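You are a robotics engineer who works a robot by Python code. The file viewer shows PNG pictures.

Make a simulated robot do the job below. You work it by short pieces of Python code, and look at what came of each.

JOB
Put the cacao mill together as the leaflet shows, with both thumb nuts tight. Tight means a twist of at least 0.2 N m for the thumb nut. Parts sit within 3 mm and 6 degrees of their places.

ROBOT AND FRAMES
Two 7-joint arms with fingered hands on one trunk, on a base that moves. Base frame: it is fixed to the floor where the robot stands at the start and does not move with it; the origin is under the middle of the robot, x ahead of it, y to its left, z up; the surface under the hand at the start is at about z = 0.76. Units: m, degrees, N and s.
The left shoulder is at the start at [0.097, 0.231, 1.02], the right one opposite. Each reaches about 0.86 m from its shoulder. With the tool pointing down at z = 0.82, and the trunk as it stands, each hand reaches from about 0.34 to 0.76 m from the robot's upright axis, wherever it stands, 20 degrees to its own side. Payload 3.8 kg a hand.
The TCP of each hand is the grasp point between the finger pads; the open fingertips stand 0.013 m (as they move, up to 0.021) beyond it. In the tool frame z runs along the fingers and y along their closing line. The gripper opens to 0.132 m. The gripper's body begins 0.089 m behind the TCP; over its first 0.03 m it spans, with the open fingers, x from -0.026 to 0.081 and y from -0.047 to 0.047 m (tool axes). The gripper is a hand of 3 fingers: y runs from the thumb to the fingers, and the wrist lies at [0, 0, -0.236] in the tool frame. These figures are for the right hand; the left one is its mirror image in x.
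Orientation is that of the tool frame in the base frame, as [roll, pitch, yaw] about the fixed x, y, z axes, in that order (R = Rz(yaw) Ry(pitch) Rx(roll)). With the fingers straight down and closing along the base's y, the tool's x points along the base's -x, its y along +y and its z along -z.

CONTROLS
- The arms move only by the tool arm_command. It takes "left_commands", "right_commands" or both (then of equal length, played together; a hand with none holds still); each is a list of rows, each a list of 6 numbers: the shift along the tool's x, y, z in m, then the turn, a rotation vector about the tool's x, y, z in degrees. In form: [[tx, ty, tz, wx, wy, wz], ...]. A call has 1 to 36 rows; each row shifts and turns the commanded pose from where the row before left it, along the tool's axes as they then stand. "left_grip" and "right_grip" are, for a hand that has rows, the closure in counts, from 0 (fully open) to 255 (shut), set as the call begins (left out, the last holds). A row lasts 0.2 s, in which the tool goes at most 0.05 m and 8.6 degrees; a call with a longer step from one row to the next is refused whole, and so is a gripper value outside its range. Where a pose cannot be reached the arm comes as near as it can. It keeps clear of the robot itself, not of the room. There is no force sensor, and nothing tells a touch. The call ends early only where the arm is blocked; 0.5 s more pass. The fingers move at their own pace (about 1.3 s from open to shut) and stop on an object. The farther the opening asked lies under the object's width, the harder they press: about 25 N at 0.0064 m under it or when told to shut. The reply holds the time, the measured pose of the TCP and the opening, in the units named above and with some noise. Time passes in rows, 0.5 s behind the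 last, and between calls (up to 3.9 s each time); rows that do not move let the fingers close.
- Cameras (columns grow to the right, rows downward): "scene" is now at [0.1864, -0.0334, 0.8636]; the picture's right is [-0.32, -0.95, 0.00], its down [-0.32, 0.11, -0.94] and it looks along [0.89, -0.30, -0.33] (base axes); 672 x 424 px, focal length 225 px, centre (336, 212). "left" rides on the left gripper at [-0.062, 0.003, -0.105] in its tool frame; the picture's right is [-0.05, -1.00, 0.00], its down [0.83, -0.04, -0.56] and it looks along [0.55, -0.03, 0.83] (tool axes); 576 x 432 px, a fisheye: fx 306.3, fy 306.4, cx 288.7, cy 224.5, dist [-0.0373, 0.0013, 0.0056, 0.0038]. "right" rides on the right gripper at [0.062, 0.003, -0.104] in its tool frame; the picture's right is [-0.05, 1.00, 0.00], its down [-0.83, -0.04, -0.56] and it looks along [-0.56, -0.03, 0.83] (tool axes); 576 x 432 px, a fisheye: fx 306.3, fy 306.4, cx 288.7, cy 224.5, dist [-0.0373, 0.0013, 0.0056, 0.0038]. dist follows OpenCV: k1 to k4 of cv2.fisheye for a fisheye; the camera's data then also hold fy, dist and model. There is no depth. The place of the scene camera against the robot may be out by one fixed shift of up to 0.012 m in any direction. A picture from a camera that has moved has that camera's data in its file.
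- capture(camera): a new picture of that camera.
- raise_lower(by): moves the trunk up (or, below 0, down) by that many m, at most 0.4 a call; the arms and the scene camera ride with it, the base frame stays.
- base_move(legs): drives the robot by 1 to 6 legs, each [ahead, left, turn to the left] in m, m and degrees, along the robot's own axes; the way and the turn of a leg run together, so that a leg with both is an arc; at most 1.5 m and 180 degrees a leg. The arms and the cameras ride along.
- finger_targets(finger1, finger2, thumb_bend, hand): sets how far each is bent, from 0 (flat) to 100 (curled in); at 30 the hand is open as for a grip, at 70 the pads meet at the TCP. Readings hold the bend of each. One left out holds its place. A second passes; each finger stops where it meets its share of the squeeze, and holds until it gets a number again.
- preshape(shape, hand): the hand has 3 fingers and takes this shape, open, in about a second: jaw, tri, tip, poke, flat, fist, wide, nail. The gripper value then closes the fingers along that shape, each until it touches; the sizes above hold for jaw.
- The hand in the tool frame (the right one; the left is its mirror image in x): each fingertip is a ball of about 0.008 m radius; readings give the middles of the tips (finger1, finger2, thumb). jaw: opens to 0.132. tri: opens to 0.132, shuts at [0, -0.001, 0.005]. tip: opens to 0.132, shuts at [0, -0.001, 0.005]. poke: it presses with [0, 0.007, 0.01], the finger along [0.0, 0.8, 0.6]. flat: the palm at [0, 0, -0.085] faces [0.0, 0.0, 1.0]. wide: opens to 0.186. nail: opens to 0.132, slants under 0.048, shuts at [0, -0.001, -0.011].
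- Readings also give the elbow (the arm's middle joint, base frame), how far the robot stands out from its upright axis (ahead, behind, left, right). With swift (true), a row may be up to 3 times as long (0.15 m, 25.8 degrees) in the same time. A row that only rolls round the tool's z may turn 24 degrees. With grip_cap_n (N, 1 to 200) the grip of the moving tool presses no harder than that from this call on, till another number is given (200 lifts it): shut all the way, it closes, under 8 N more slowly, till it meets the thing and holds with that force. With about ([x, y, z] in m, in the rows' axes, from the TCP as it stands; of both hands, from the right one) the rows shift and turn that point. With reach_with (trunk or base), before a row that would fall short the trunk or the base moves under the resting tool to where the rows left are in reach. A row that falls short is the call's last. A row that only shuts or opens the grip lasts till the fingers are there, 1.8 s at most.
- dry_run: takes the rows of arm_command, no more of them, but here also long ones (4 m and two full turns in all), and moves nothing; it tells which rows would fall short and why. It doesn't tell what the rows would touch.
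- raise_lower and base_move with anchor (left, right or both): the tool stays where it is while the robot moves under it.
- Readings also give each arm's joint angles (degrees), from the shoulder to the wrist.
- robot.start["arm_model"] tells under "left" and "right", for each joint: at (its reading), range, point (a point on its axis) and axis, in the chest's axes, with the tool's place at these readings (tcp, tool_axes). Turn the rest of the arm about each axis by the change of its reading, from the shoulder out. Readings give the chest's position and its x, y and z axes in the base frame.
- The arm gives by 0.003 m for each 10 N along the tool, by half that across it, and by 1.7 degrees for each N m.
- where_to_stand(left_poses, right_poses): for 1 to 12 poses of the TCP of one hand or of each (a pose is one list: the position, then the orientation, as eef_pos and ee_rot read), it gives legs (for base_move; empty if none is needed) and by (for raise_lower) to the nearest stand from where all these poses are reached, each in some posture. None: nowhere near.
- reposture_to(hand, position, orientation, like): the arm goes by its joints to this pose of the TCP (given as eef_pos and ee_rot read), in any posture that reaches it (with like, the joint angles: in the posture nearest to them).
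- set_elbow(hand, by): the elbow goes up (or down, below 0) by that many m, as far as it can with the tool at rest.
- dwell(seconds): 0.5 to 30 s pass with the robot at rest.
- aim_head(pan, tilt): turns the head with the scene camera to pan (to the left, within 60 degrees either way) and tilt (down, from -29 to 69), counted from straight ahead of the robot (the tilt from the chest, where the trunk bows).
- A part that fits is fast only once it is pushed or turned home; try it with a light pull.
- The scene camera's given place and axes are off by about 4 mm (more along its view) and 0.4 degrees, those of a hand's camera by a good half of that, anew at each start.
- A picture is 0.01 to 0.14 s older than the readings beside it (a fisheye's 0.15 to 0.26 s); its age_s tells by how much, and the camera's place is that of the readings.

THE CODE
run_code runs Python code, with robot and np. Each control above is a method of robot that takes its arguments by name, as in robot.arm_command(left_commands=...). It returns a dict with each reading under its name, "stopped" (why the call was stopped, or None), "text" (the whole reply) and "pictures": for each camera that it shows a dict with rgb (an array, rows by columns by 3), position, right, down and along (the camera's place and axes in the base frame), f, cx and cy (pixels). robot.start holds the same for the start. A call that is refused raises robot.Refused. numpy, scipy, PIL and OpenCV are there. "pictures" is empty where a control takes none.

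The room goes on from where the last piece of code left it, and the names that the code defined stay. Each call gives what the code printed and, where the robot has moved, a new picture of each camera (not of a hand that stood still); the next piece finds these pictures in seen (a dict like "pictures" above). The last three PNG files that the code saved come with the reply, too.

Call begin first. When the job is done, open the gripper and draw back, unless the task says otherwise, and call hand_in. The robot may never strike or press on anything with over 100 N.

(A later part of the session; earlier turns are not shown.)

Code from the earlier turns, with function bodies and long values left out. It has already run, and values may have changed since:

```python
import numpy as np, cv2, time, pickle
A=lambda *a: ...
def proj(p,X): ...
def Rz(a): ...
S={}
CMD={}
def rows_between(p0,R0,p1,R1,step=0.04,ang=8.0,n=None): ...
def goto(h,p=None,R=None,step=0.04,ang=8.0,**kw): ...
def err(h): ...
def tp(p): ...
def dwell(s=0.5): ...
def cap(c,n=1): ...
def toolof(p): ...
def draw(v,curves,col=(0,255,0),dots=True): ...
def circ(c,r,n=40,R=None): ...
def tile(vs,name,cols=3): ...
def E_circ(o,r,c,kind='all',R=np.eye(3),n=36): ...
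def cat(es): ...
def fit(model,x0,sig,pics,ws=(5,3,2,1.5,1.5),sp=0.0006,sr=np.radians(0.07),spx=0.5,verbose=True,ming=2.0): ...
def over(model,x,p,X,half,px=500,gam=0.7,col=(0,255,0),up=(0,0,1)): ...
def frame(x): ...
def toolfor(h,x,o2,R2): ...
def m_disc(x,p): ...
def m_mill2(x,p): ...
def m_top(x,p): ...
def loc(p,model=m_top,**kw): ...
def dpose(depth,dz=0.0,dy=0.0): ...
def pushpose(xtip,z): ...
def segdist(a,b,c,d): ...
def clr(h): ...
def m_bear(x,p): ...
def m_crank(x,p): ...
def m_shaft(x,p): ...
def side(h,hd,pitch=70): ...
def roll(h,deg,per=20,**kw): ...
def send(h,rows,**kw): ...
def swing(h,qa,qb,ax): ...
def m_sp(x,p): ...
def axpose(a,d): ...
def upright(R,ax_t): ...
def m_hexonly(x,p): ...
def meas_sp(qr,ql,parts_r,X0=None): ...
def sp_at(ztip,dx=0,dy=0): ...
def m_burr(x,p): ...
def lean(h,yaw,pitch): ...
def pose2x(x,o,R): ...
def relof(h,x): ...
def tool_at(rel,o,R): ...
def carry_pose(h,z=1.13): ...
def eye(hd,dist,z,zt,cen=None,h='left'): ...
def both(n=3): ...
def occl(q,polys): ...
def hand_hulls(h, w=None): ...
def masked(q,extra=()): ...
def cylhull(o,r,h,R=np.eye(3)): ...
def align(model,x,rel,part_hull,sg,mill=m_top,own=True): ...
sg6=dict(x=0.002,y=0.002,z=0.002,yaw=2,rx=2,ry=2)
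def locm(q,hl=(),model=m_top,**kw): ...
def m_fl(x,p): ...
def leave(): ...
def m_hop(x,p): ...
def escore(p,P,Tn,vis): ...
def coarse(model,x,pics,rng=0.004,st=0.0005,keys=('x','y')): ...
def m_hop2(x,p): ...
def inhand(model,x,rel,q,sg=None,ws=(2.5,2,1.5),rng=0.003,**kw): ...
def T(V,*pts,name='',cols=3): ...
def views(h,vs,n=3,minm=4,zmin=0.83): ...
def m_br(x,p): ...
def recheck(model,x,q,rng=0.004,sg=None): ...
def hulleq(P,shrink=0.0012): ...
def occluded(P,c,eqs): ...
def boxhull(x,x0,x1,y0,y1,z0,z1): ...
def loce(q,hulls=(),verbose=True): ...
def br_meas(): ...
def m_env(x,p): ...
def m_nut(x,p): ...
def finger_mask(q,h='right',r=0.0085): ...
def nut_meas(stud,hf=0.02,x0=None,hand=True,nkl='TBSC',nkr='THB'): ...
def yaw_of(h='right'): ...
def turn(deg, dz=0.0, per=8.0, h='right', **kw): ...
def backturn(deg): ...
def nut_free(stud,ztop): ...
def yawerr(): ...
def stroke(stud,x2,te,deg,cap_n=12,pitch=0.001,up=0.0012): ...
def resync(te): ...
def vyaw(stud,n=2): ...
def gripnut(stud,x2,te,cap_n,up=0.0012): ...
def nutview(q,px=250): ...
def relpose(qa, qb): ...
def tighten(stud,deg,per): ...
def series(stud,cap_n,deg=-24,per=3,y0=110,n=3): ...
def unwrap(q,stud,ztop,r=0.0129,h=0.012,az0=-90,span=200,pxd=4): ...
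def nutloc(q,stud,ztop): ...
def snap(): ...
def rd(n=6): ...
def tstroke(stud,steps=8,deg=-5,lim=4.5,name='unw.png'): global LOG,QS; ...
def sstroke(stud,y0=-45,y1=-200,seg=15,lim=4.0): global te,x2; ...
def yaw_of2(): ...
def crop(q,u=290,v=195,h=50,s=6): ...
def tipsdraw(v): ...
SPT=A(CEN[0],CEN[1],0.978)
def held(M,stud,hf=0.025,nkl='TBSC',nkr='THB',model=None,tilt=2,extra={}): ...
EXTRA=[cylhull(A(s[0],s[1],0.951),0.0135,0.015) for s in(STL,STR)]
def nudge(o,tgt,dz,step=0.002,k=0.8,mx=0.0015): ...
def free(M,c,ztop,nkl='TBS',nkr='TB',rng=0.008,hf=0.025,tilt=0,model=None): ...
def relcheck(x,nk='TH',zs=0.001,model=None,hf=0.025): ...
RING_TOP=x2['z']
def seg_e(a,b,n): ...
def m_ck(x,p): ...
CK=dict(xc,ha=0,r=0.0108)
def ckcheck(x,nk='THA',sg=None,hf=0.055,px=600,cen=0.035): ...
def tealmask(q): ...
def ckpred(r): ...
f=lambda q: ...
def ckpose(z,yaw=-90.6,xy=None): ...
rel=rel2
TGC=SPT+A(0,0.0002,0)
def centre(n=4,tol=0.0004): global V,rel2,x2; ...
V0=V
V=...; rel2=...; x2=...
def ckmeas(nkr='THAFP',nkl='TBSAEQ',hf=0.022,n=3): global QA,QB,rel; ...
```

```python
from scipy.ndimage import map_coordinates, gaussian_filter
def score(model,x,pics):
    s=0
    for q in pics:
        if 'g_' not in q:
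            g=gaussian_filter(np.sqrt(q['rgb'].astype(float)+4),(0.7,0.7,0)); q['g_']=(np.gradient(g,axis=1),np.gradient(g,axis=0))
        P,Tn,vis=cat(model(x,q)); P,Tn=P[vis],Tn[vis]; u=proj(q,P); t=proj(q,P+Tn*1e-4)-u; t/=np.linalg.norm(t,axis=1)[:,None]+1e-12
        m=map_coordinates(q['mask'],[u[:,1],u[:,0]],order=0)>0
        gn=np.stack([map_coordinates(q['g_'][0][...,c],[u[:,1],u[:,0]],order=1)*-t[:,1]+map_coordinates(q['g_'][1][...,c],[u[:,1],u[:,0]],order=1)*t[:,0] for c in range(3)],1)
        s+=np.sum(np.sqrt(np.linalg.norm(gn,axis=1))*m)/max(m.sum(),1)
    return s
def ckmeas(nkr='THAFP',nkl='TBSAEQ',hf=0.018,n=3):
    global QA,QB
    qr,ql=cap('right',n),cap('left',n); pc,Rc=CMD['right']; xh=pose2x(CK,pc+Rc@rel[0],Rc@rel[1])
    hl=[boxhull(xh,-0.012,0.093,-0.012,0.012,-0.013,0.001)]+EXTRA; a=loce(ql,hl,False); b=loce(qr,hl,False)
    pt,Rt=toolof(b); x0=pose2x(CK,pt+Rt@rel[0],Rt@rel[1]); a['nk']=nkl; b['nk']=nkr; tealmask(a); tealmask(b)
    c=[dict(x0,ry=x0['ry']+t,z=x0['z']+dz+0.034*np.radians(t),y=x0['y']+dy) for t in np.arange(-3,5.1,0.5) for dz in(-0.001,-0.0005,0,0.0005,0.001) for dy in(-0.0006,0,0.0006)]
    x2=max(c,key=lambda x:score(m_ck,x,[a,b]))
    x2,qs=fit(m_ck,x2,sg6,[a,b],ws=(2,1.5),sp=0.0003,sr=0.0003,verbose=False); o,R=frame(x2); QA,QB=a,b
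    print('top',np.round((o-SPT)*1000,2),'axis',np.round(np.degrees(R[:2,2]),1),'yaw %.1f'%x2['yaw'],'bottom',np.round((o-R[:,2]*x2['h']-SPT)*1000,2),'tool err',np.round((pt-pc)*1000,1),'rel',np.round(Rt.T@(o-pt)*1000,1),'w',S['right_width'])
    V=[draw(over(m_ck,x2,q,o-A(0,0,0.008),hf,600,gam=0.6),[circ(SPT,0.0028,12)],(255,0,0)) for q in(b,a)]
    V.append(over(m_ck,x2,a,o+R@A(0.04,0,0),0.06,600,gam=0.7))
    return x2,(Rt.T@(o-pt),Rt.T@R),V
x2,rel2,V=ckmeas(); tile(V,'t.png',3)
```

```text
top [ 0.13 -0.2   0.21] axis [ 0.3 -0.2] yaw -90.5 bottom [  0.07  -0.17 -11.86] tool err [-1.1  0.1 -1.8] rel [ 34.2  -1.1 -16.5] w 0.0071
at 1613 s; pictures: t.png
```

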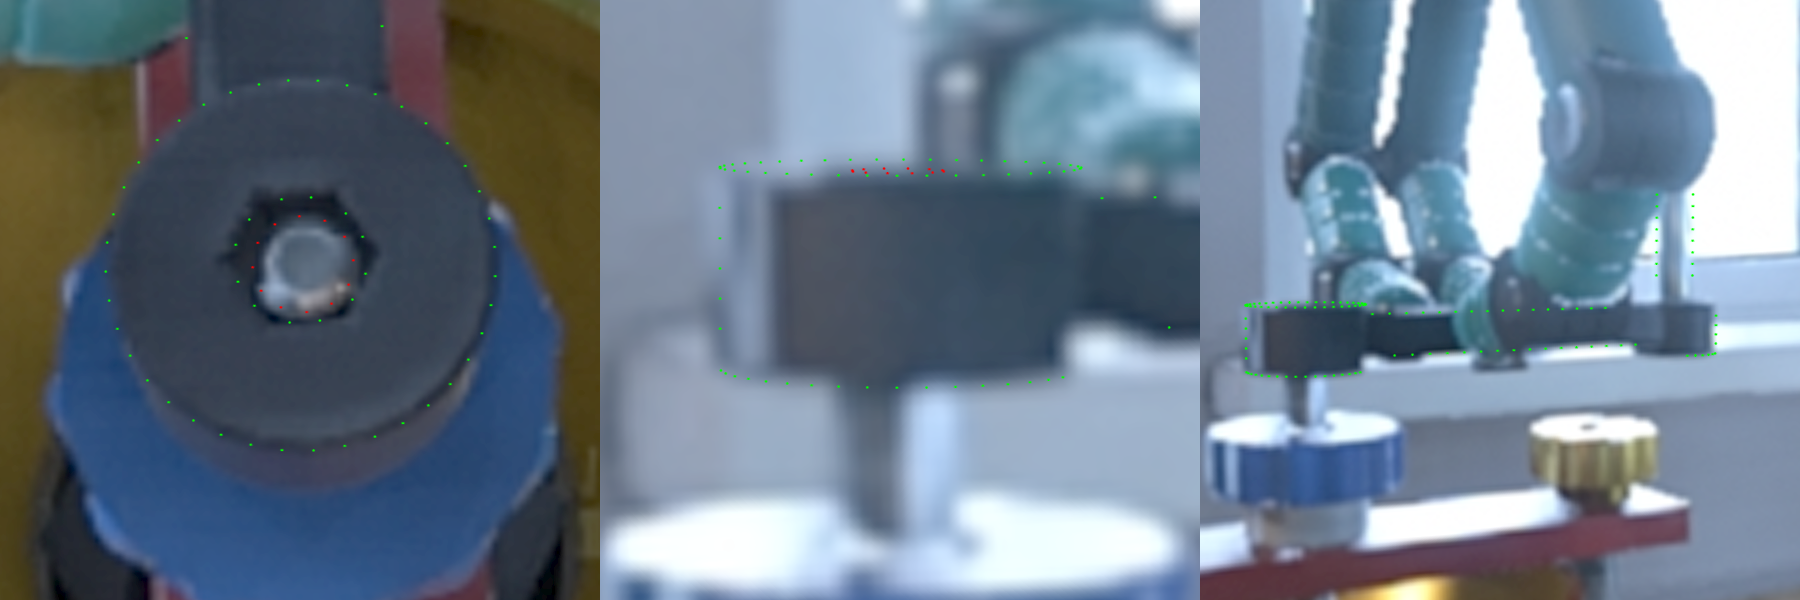

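```python
def pinoff():
    # pin against hole, both from the right hand's picture alone
    b=dict(QB,nk='TH'); b.pop('g_',None)
    xh,_=fit(m_ck,x2,dict(x=0.001,y=0.001),[b],ws=(2,1.5),sp=0,sr=0,verbose=False)
    mp=lambda x,p:[E_circ(A(x['x'],x['y'],x['z']),0.00285,p['position'],'all',np.eye(3),24)]
    c=[dict(x=SPT[0]+i,y=SPT[1]+j,z=0.977) for i in np.arange(-0.0012,0.00121,0.0001) for j in np.arange(-0.0012,0.00121,0.0001)]
    g=cv2.cvtColor(b['rgb'],cv2.COLOR_RGB2GRAY).astype(float); an=np.linspace(0,2*np.pi,24,endpoint=False)
    def sc(x):
        ring=lambda r:np.sqrt(map_coordinates(g,proj(b,A(x['x'],x['y'],x['z'])+r*np.c_[np.cos(an),np.sin(an),0*an]).T[::-1],order=1))
        return np.sum(ring(0.0024)-ring(0.0034))
    xp=max(c,key=sc); d=A(xp['x']-xh['x'],xp['y']-xh['y'],0)
    print('   pin - hole',np.round(d[:2]*1000,2),'pin',np.round((A(xp['x'],xp['y'])-SPT[:2])*1000,2))
    return d,draw(over(m_ck,xh,b,frame(xh)[0],0.012,450,gam=0.6),[circ(A(xp['x'],xp['y'],0.977),0.00285,16)],(255,0,0))
VV=[]
goto('right',CMD['right'][0]+A(0,0,0.001),step=0.001); dwell(0.5); x2,rel2,V=ckmeas()
for i in range(4):
    d,v=pinoff(); VV.append(v)
    if np.abs(d).max()<0.00025: break
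    goto('right',CMD['right'][0]+np.clip(d,-0.0007,0.0007),step=0.001); dwell(0.5); x2,rel2,V=ckmeas()
d,v=pinoff(); VV.append(v); tile(VV,'t.png',3)
```

```text
top [-0.03 -0.36  1.18] axis [ 0.3 -0.3] yaw -90.5 bottom [ -0.1   -0.31 -10.89] tool err [-1.2  0.1 -1.7] rel [ 34.1  -1.2 -16.4] w 0.0071
   pin - hole [0.04 0.84] pin [-0.1  0.6]
top [-0.03 -0.5   1.01] axis [ 0.7 -0.3] yaw -90.5 bottom [ -0.17  -0.44 -11.05] tool err [-1.2 -0.6 -1.8] rel [ 33.9  -1.2 -16.3] w 0.0071
   pin - hole [0.04 0.92] pin [-0.1  0.6]
top [-0.08  0.67  1.01] axis [ 0.6 -0.4] yaw -90.5 bottom [ -0.2    0.75 -11.06] tool err [-1.4 -0.4 -2.1] rel [ 34.1  -1.  -16.5] w 0.0071
   pin - hole [-0.03 -0.38] pin [-0.3  0.4]
top [-0.05  0.79  1.87] axis [ 0.4 -0.5] yaw -90.4 bottom [ -0.13   0.9  -10.19] tool err [-1.3 -0.1 -1.3] rel [ 34.3  -1.1 -16.6] w 0.0071
   pin - hole [ 0.95 -1.24] pin [ 0.7 -0.5]
top [1.08 0.09 1.52] axis [ 0.3 -0.5] yaw -90.4 bottom [  1.02   0.19 -10.55] tool err [-0.9 -0.2 -1.5] rel [ 34.4  -1.1 -16.5] w 0.0071
   pin - hole [ 0.21 -0.82] pin [ 1.1 -0.9]
at 1618 s; pictures: scene, t.png
```

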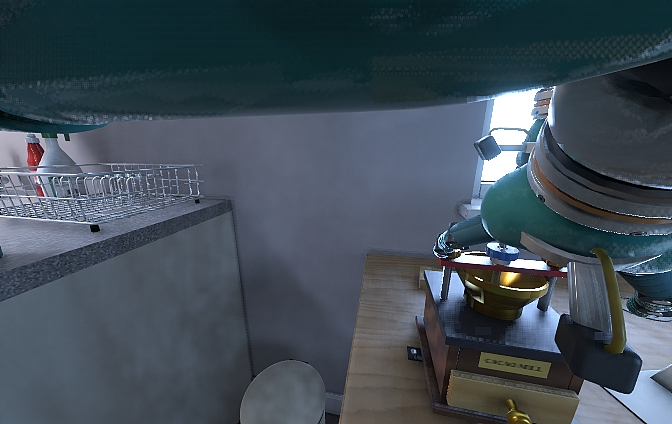

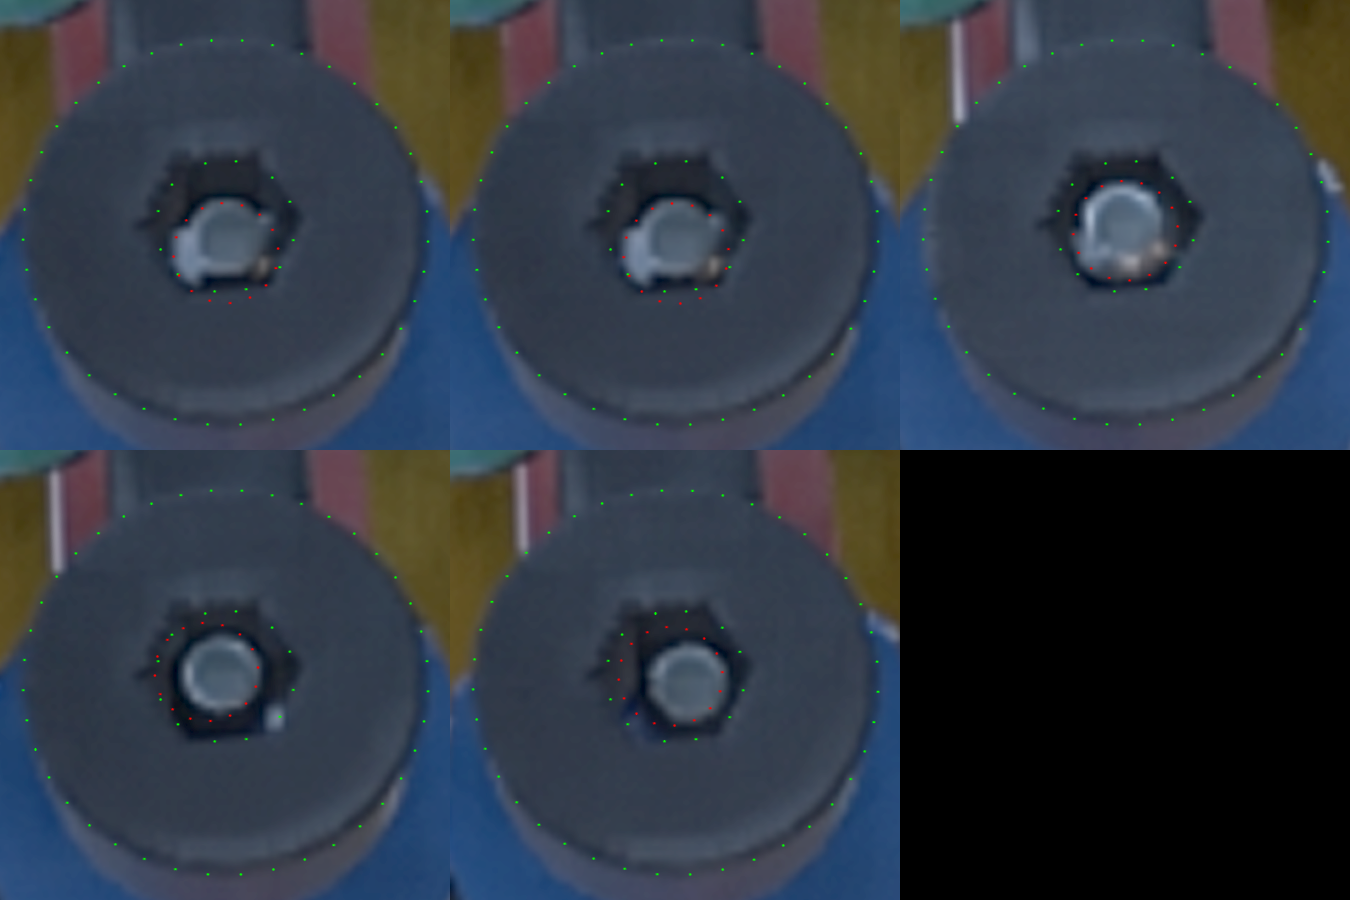

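```python
TGC=SPT+A(-0.0001,0.0003,0); rel=rel2
def centre(n=4,tol=0.0003):
    global x2,rel2,V
    for i in range(n):
        o,Rk=frame(x2); d=(TGC-(o-Rk[:,2]*0.008))[:2]
        if np.abs(d).max()<tol: break
        d=np.clip(d,-0.0008,0.0008)*0.6; goto('right',CMD['right'][0]+A(d[0],d[1],0),step=0.001); x2,rel2,V=ckmeas(n=2)
centre(5)
for i in range(5):
    goto('right',CMD['right'][0]+A(0,0,-0.001),step=0.001); x2,rel2,V=ckmeas(n=2)
    if rel2[0][2]<-0.0175: break
    centre(2)
tile(V,'t.png',3)
```

```text
top [0.69 0.04 1.51] axis [ 1.  -0.5] yaw -90.6 bottom [  0.49   0.15 -10.56] tool err [-0.9 -0.3 -1.6] rel [ 34.4  -1.  -16.6] w 0.0071
top [ 0.35 -0.95  0.34] axis [ 1.7 -0.1] yaw -90.7 bottom [ -0.    -0.94 -11.72] tool err [-0.8 -0.5 -1.8] rel [ 33.5  -1.  -15.7] w 0.0071
top [0.12 0.7  0.78] axis [ 0.7 -0.4] yaw -90.5 bottom [ -0.02   0.8  -11.29] tool err [-0.8 -0.  -2.2] rel [ 34.2  -1.1 -16.4] w 0.0071
top [0.16 0.17 0.33] axis [ 0.9 -0.2] yaw -90.6 bottom [ -0.02   0.2  -11.74] tool err [-0.8  0.2 -2.2] rel [ 33.7  -1.1 -15.9] w 0.0071
top [0.14 0.72 0.87] axis [ 0.8 -0.5] yaw -90.6 bottom [ -0.02   0.82 -11.2 ] tool err [-0.8  0.2 -1.2] rel [ 34.3  -1.1 -16.5] w 0.0071
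top [ 0.3  -0.05  0.51] axis [ 0.9 -1.4] yaw -90.6 bottom [  0.1    0.25 -11.56] tool err [-0.7  0.3 -2.1] rel [ 33.7  -0.9 -17.1] w 0.0071
top [ 0.09 -0.37  0.09] axis [ 0.4 -1. ] yaw -90.6 bottom [ -0.01  -0.15 -11.97] tool err [-0.7  0.2 -1.2] rel [ 33.5  -1.1 -16.7] w 0.0071
top [-0.01 -0.26  0.18] axis [ 1.  -2.5] yaw -90.5 bottom [ -0.22   0.26 -11.87] tool err [-0.8  0.  -2. ] rel [ 33.5  -1.1 -17.7] w 0.0071
top [-0.02 -0.21  0.2 ] axis [ 1.1 -2.5] yaw -90.5 bottom [ -0.26   0.33 -11.86] tool err [-0.8  0.  -1.2] rel [ 33.6  -1.  -17.7] w 0.0074
at 1622 s; pictures: scene, right, t.png
```

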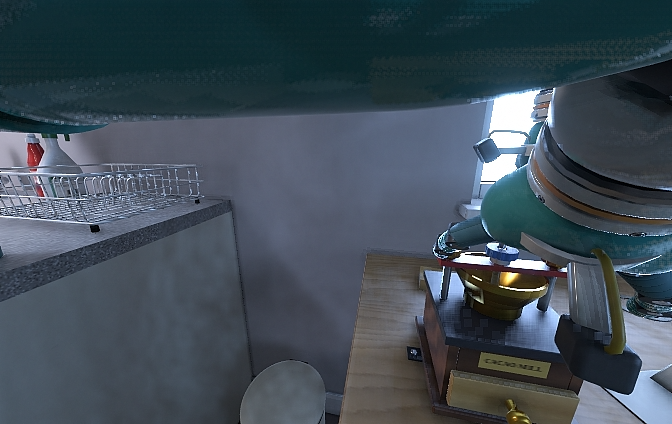

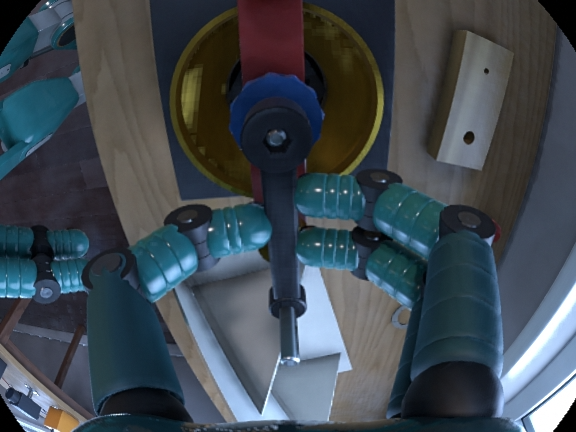

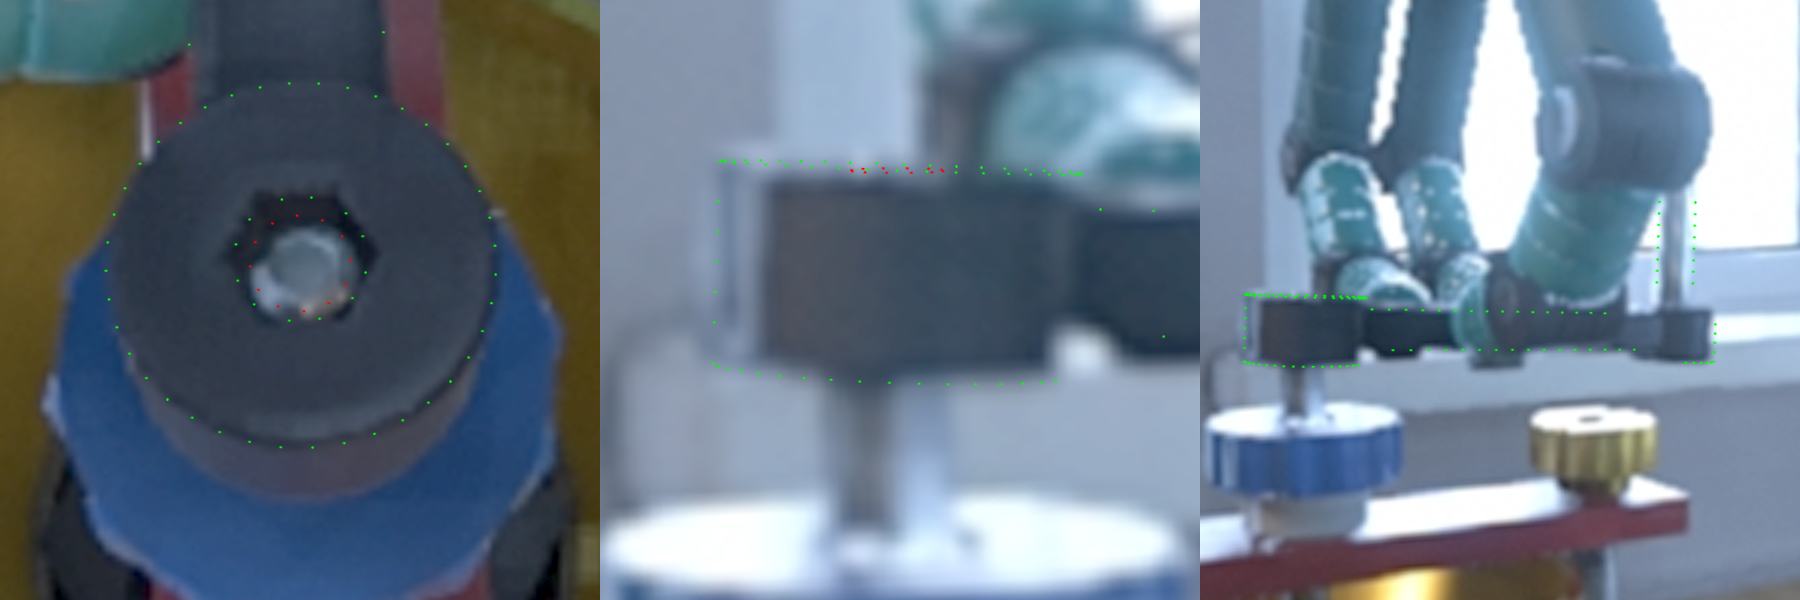

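```python
def swing(deg,dz=0,per=2):
    p0,R0=CMD['right']; c=p0+R0@rel[0]; n=max(1,int(np.ceil(abs(deg)/per))); rows=[]; p,R=p0,R0
    for i in range(1,n+1):
        Rr=Rz(deg*i/n); R1=Rr@R0; p1=c+A(0,0,dz*i/n)+Rr@(p0-c); rows+=rows_between(p,R,p1,R1,n=1); p,R=p1,R1
    send('right',rows)
tot=0; VV=[]
for d in(-3,-3,-3,6,6,3,3):
    swing(d); tot+=d; print(tot,end=' '); x2,rel2,V=ckmeas(n=2); VV.append(V[1])
    if x2['z']<SPT[2]-0.0009: break
tile(V,'t.png',3); tile([cv2.resize(np.asarray(v),(400,400)) for v in VV],'v.png',4)
```

```text
-3 top [-0.56 -0.31  0.09] axis [ 0.8 -3.4] yaw -93.7 bottom [ -0.73   0.4  -11.95] tool err [-1.2 -0.  -1.7] rel [ 33.4  -1.1 -18.3] w 0.0071
-6 top [-0.53 -0.14  0.35] axis [ 0.9 -3.2] yaw -96.4 bottom [ -0.71   0.53 -11.7 ] tool err [-1.   0.1 -1.6] rel [ 33.6  -1.  -18.2] w 0.0071
-9 top [-0.53  0.35 -2.41] axis [0.6 0. ] yaw -99.8 bottom [ -0.65   0.35 -14.47] tool err [-1.4  0.2 -1.9] rel [ 33.9  -0.7 -16.1] w 0.007
Traceback (most recent call last):
  File "code204", line 10, in <module>
    tile(V,'t.png',3); tile([cv2.resize(np.asarray(v),(400,400)) for v in VV],'v.png',4)
                             ~~~~~~~~~~^^^^^^^^^^^^^^^^^^^^^^^^^
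cv2.error: OpenCV(4.12.0) :-1: error: (-5:Bad argument) in function 'resize'
> Overload resolution failed:
>  - src data type = object is not supported
>  - Expected Ptr<cv::UMat> for argument 'src'
at 1624 s; pictures: scene, right, t.png
```

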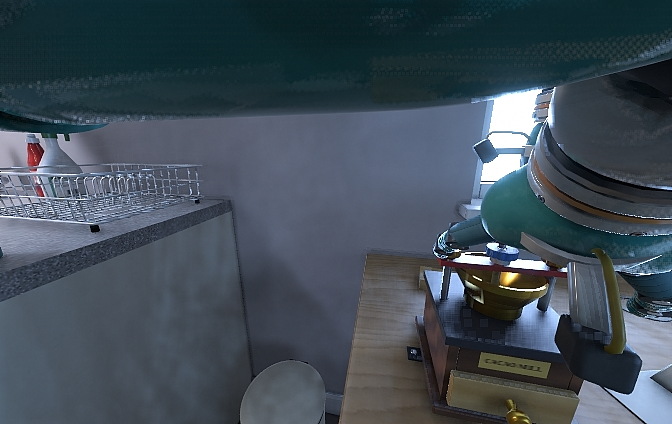

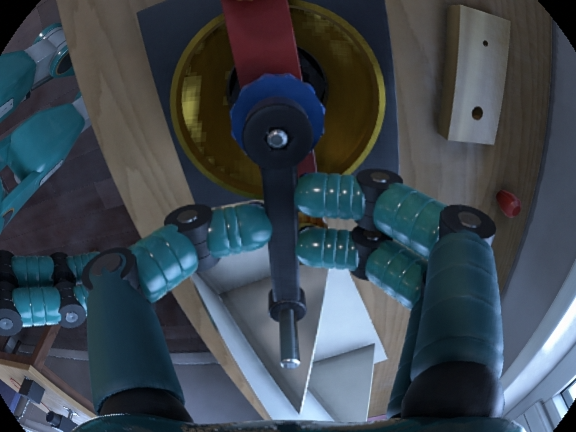

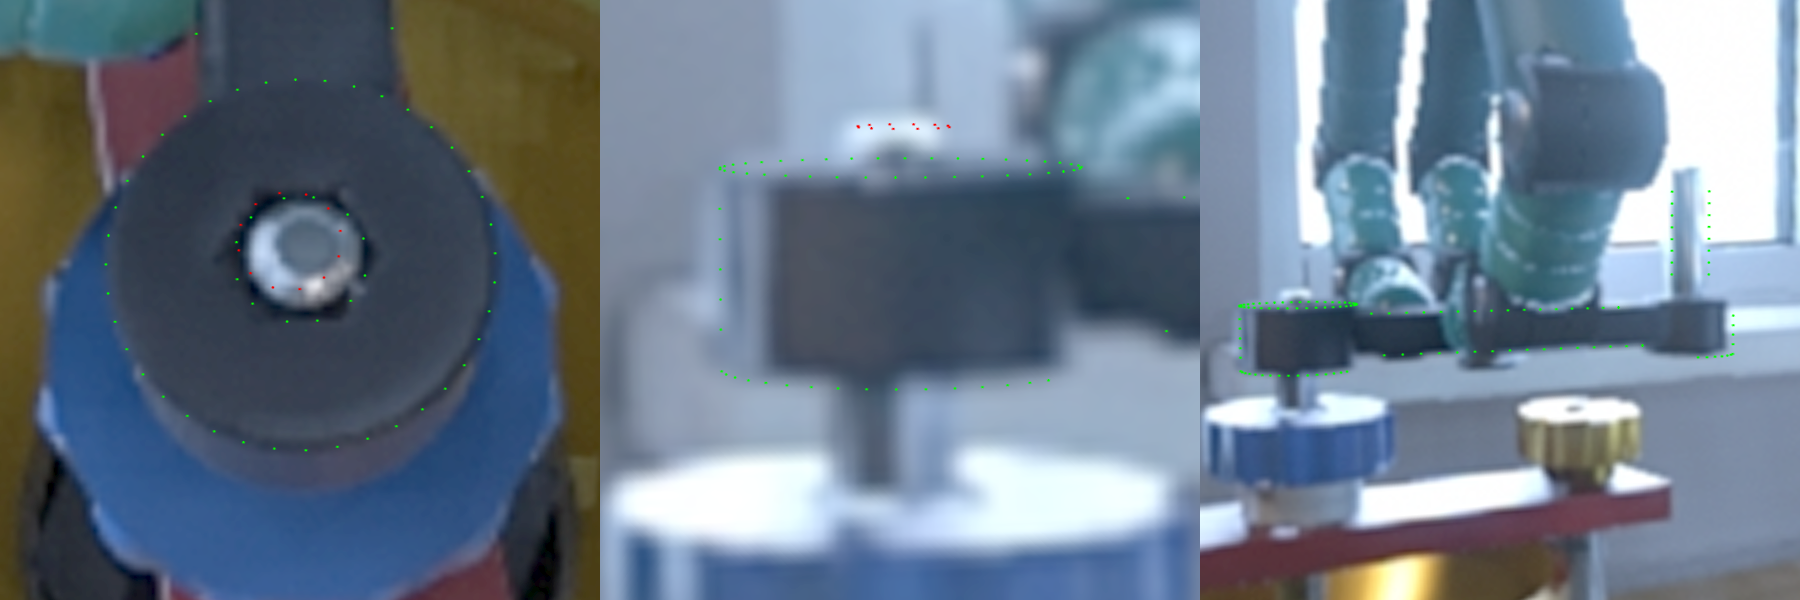

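```python
TGC=SPT+A(-0.0004,0.0003,0)
for i in range(6):
    o,Rk=frame(x2); d=np.clip((TGC-o)[:2],-0.0005,0.0005)*0.4
    dz=max(-0.002,RING_TOP+0.012-x2['z']-0.0006)
    goto('right',CMD['right'][0]+A(d[0],d[1],dz),step=0.001); x2,rel2,V=ckmeas(n=2)
    if rel2[0][2]<-0.018 or x2['z']<RING_TOP+0.0122: break
print((x2['z']-RING_TOP)*1000); tile(V,'t.png',3)
```

```text
top [ 0.11  0.14 -2.46] axis [ 0.4 -1.4] yaw -99.5 bottom [  0.02   0.43 -14.53] tool err [-0.8 -0.1 -0.9] rel [ 34.   -0.8 -17. ] w 0.0071
top [-0.26 -0.3  -2.43] axis [ 0.3 -3.8] yaw -99.4 bottom [ -0.32   0.49 -14.47] tool err [-0.7 -0.3 -0.6] rel [ 33.7  -0.9 -18.7] w 0.0069
19.74017952398077
at 1625 s; pictures: scene, right, t.png
```

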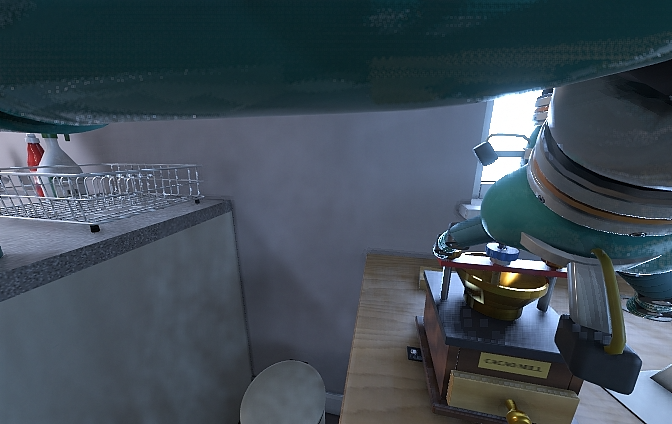

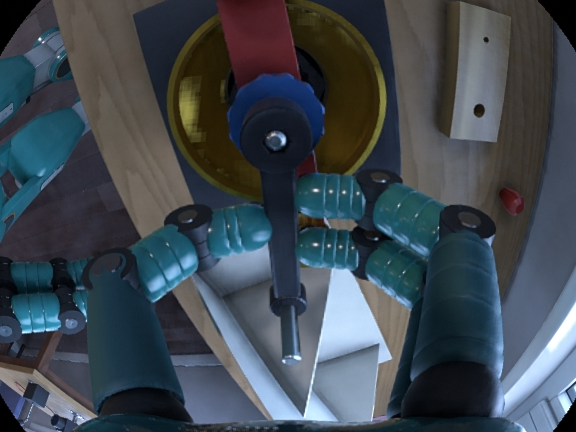

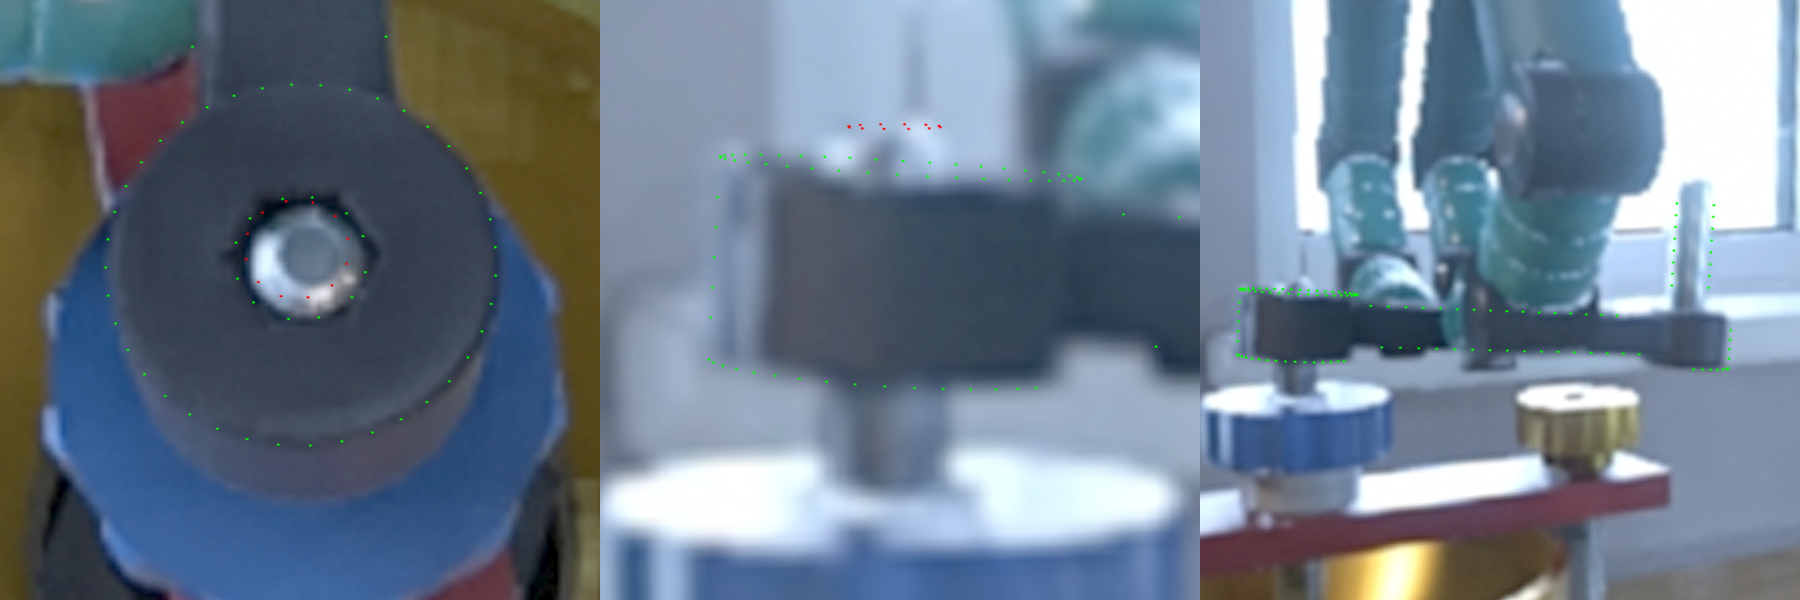

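```python
def go_down(n=8):
    global x2,rel2,V
    for i in range(n):
        for d in(-3,3):
            swing(d,per=1.5); x2,rel2,V=ckmeas(n=2)
            if rel2[0][2]>-0.0172: break
        if x2['z']<RING_TOP+0.0124: break
        if rel2[0][2]>-0.0178:
            dz=max(-0.002,RING_TOP+0.012-x2['z']-0.0005); goto('right',CMD['right'][0]+A(0,0,dz),step=0.001); print('down',round(dz,4))
        elif i>=1 and rel2[0][2]<-0.0178: break
go_down(); print((x2['z']-RING_TOP)*1000); tile(V,'t.png',3)
```

```text
top [-0.51 -0.28 -3.31] axis [ 0.5 -4.2] yaw -102.8 bottom [ -0.62   0.6  -15.34] tool err [-1.4 -0.1 -1.9] rel [ 33.7  -0.4 -18.9] w 0.0074
top [-0.24  0.94 -5.91] axis [ 0.5 -0.8] yaw -100.3 bottom [ -0.34   1.12 -17.98] tool err [-1.3  0.3 -2.3] rel [ 34.4  -0.8 -17. ] w 0.0069
down -0.002
top [ 0.24  0.8  -7.57] axis [ 0.3 -0.9] yaw -103.0 bottom [  0.18   0.99 -19.63] tool err [-0.8  0.2 -2. ] rel [ 34.4  -0.5 -17. ] w 0.0069
down -0.002
top [ 0.23  0.55 -7.8 ] axis [ 0.4 -2.2] yaw -105.5 bottom [  0.14   1.02 -19.86] tool err [-0.4  0.2 -1.1] rel [ 34.1  -0.6 -17.8] w 0.007
top [ 0.1  0.5 -8.2] axis [ 0.3 -2. ] yaw -103.4 bottom [  0.04   0.92 -20.26] tool err [-1.2  0.2 -1.3] rel [ 34.1  -0.4 -17.6] w 0.007
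down -0.002
top [-0.49  0.42 -8.1 ] axis [-0.8 -2.6] yaw -105.5 bottom [ -0.32   0.97 -20.16] tool err [-0.8  0.2 -0.3] rel [ 34.   -0.9 -18.5] w 0.0075
top [ 0.24  0.41 -8.34] axis [-0.2 -2.6] yaw -103.5 bottom [  0.29   0.97 -20.39] tool err [-0.8  0.2 -0.4] rel [ 34.   -0.6 -18.5] w 0.0075
13.832137383862575
at 1632 s; pictures: scene, right, t.png
```

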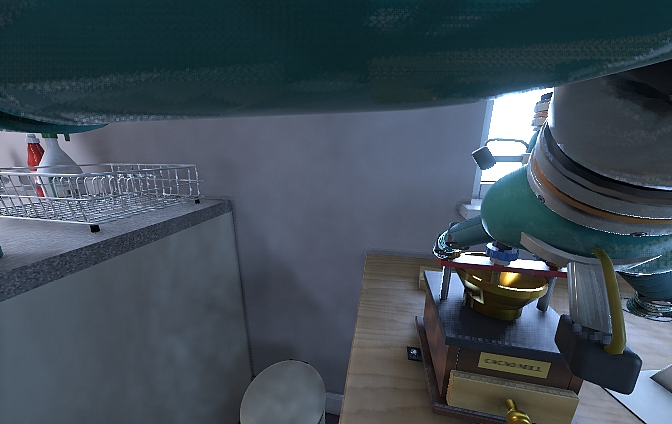

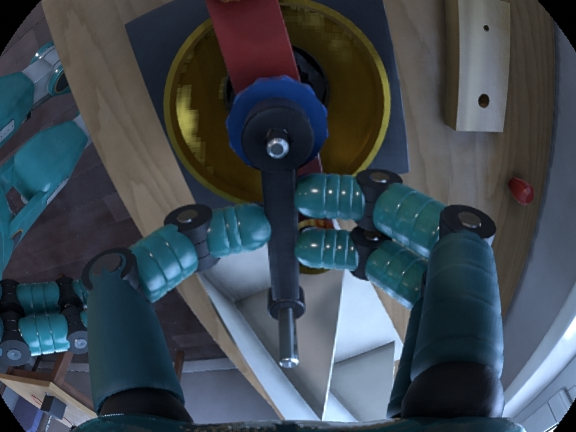

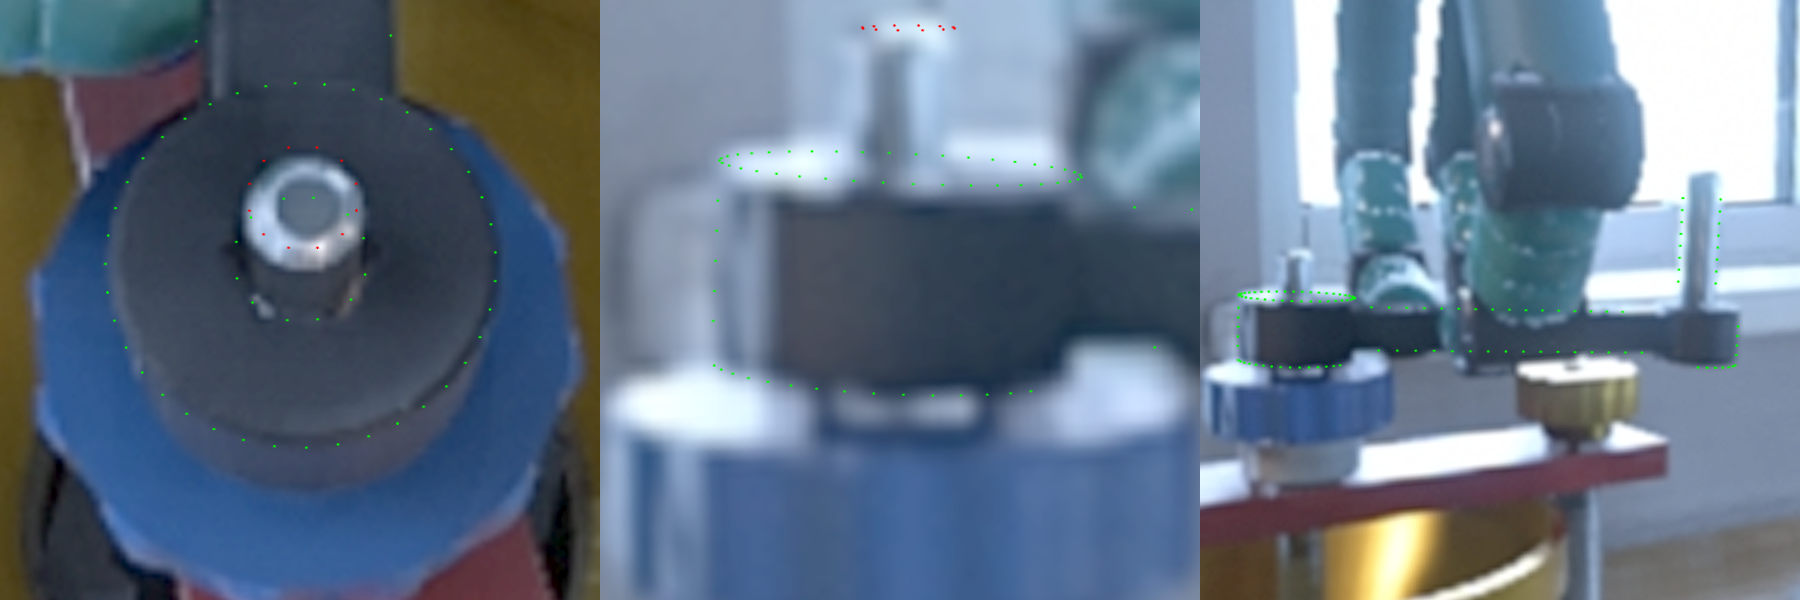

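```python
goto('right',CMD['right'][0]+A(0,0,0.0015),step=0.001); x2,rel2,V=ckmeas(n=2)
for i in range(5):
    d=min(3,-90.6-x2['yaw'])
    if d<0.3: break
    swing(d,per=1.5); x2,rel2,V=ckmeas(n=2); e=err('right'); lag=np.degrees(rel2[1][1,0]); print('   arm dir in tool %.1f'%lag,np.round(e[0],1),np.round(e[1],1))
    if abs(lag)>2.5: break
print((x2['z']-RING_TOP)*1000); tile(V,'t.png',3)
```

```text
top [-0.07  0.51 -8.26] axis [ 0.1 -3.3] yaw -103.2 bottom [ -0.09   1.2  -20.31] tool err [-1.1  0.2 -1.8] rel [ 34.1  -0.6 -18.5] w 0.0072
top [-0.02  0.66 -8.37] axis [-0.2 -2.2] yaw -99.9 bottom [  0.01   1.12 -20.42] tool err [-0.7  0.4 -1.3] rel [ 33.9  -1.  -18. ] w 0.0072
   arm dir in tool -0.5 [-1.5 -0.5 -1.3] [-0.2 -0.  -0.1]
top [-0.32  0.35 -9.66] axis [ 2.4 -1.5] yaw -97.2 bottom [ -0.83   0.65 -21.71] tool err [-1.1  0.1 -1.4] rel [ 33.9  -1.  -16.8] w 0.007
   arm dir in tool -0.6 [ 0.  -0.4 -0.9] [ 0.   0.2 -0.2]
top [-0.25  0.82 -7.71] axis [-0.1 -2.2] yaw -93.9 bottom [ -0.23   1.27 -19.77] tool err [-0.8  0.2 -1.8] rel [ 34.2  -0.9 -19.1] w 0.0073
   arm dir in tool -0.7 [-1.7 -0.6 -1.2] [-0.1 -0.2 -0. ]
top [-0.17  0.19 -6.75] axis [ 1.2 -2.9] yaw -91.3 bottom [ -0.42   0.8  -18.8 ] tool err [-1.1  0.3 -1. ] rel [ 33.6  -0.7 -19.2] w 0.0073
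   arm dir in tool -0.8 [-0.8 -0.4 -0.5] [ 0.2 -0.1 -0.2]
top [ 0.37 -0.27 -6.28] axis [ 1.9 -3.4] yaw -90.4 bottom [ -0.02   0.43 -18.32] tool err [-0.9  0.2 -0.8] rel [ 33.2  -0.4 -19.5] w 0.0074
   arm dir in tool -0.6 [-1.2 -0.5 -0.3] [ 0.1 -0.1 -0.2]
15.888057754095964
at 1636 s; pictures: scene, right, t.png
```

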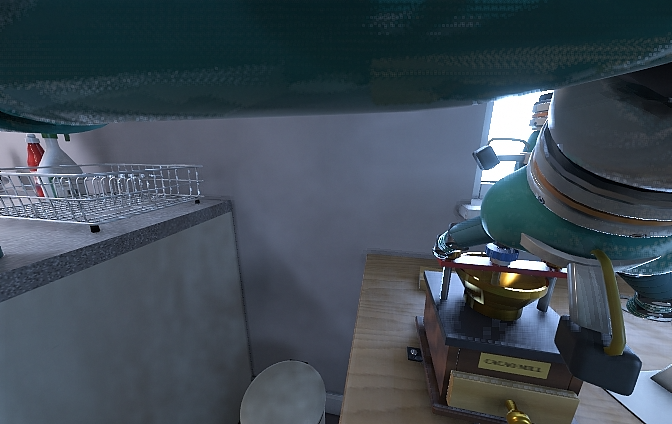

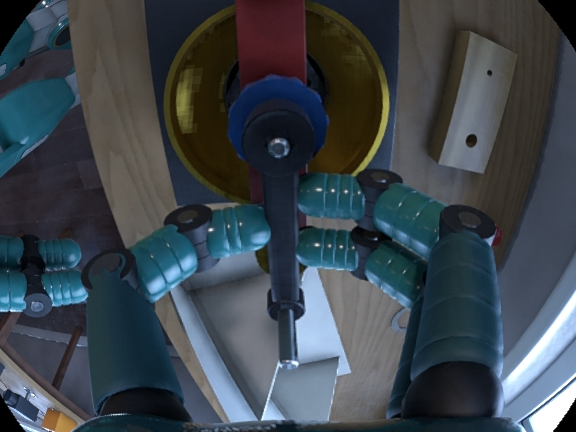

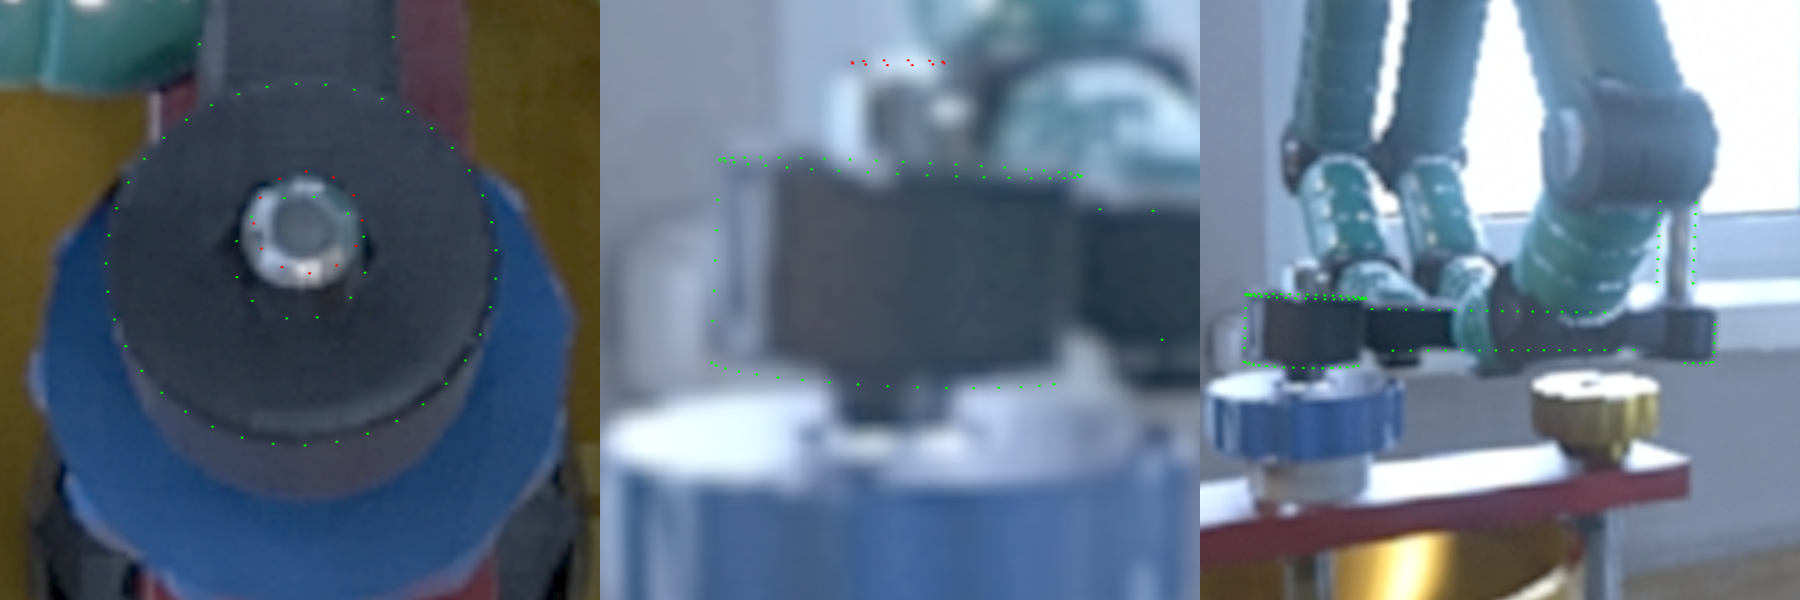

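```python
send('right',[[0]*6]*4,grip=208,grip_cap_n=4); dwell(0.5)
goto('right',CMD['right'][0]+A(0,0,0.022),step=0.005); dwell(0.5)
def ckfree(x0,nkr='THAFP',nkl='TBSAEQ',hf=0.018,n=3,yr=12):
    global QA,QB
    qr,ql=cap('right',n),cap('left',n)
    hl=[boxhull(x0,-0.012,0.093,-0.016,0.016,-0.013,0.001)]+EXTRA; a=loce(ql,hl,False); b=loce(qr,hl,False)
    a['nk']=nkl; b['nk']=nkr; tealmask(a); tealmask(b)
    x0=dict(x0,x=TGC[0],y=TGC[1],rx=0)
    x2=max([dict(x0,yaw=x0['yaw']+t) for t in np.arange(-yr,yr+.1,0.5)],key=lambda x:score(m_ck,x,[b]))
    x2=max([dict(x2,ry=t,z=z) for t in np.arange(-2,6.1,0.5) for z in np.arange(0.9665,0.9735,0.0005)],key=lambda x:score(m_ck,x,[a,b]))
    x2,qs=fit(m_ck,x2,dict(sg6,x=0.0005,y=0.0005),[a,b],ws=(2.5,2,1.5),sp=0.0003,sr=0.0003,verbose=False); o,R=frame(x2); QA,QB=a,b
    te=toolof(qs[1])[0]-CMD['right'][0]
    print('hub top over ring %.2f'%((x2['z']-RING_TOP)*1000),np.round((o-SPT)[:2]*1000,2),'axis',np.round(np.degrees(R[:2,2]),1),'yaw %.1f'%x2['yaw'],'tool err',np.round(te*1000,1))
    V=[over(m_ck,x2,b,o+R@A(0.04,0,0),0.06,600,gam=0.6),over(m_ck,x2,a,o-A(0,0,0.008),hf,600,gam=0.6),over(m_ck,x2,a,o+R@A(0.04,0,0),0.06,600,gam=0.7)]
    return x2,te,V
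x2,te,V=ckfree(x2); tile(V,'t.png',3)
```

```text
hub top over ring 16.46 [-0.42 -0.26] axis [-0.1 -4.4] yaw -91.3 tool err [-1.2  0.9 -2.2]
at 1641 s; pictures: scene, right, t.png
```

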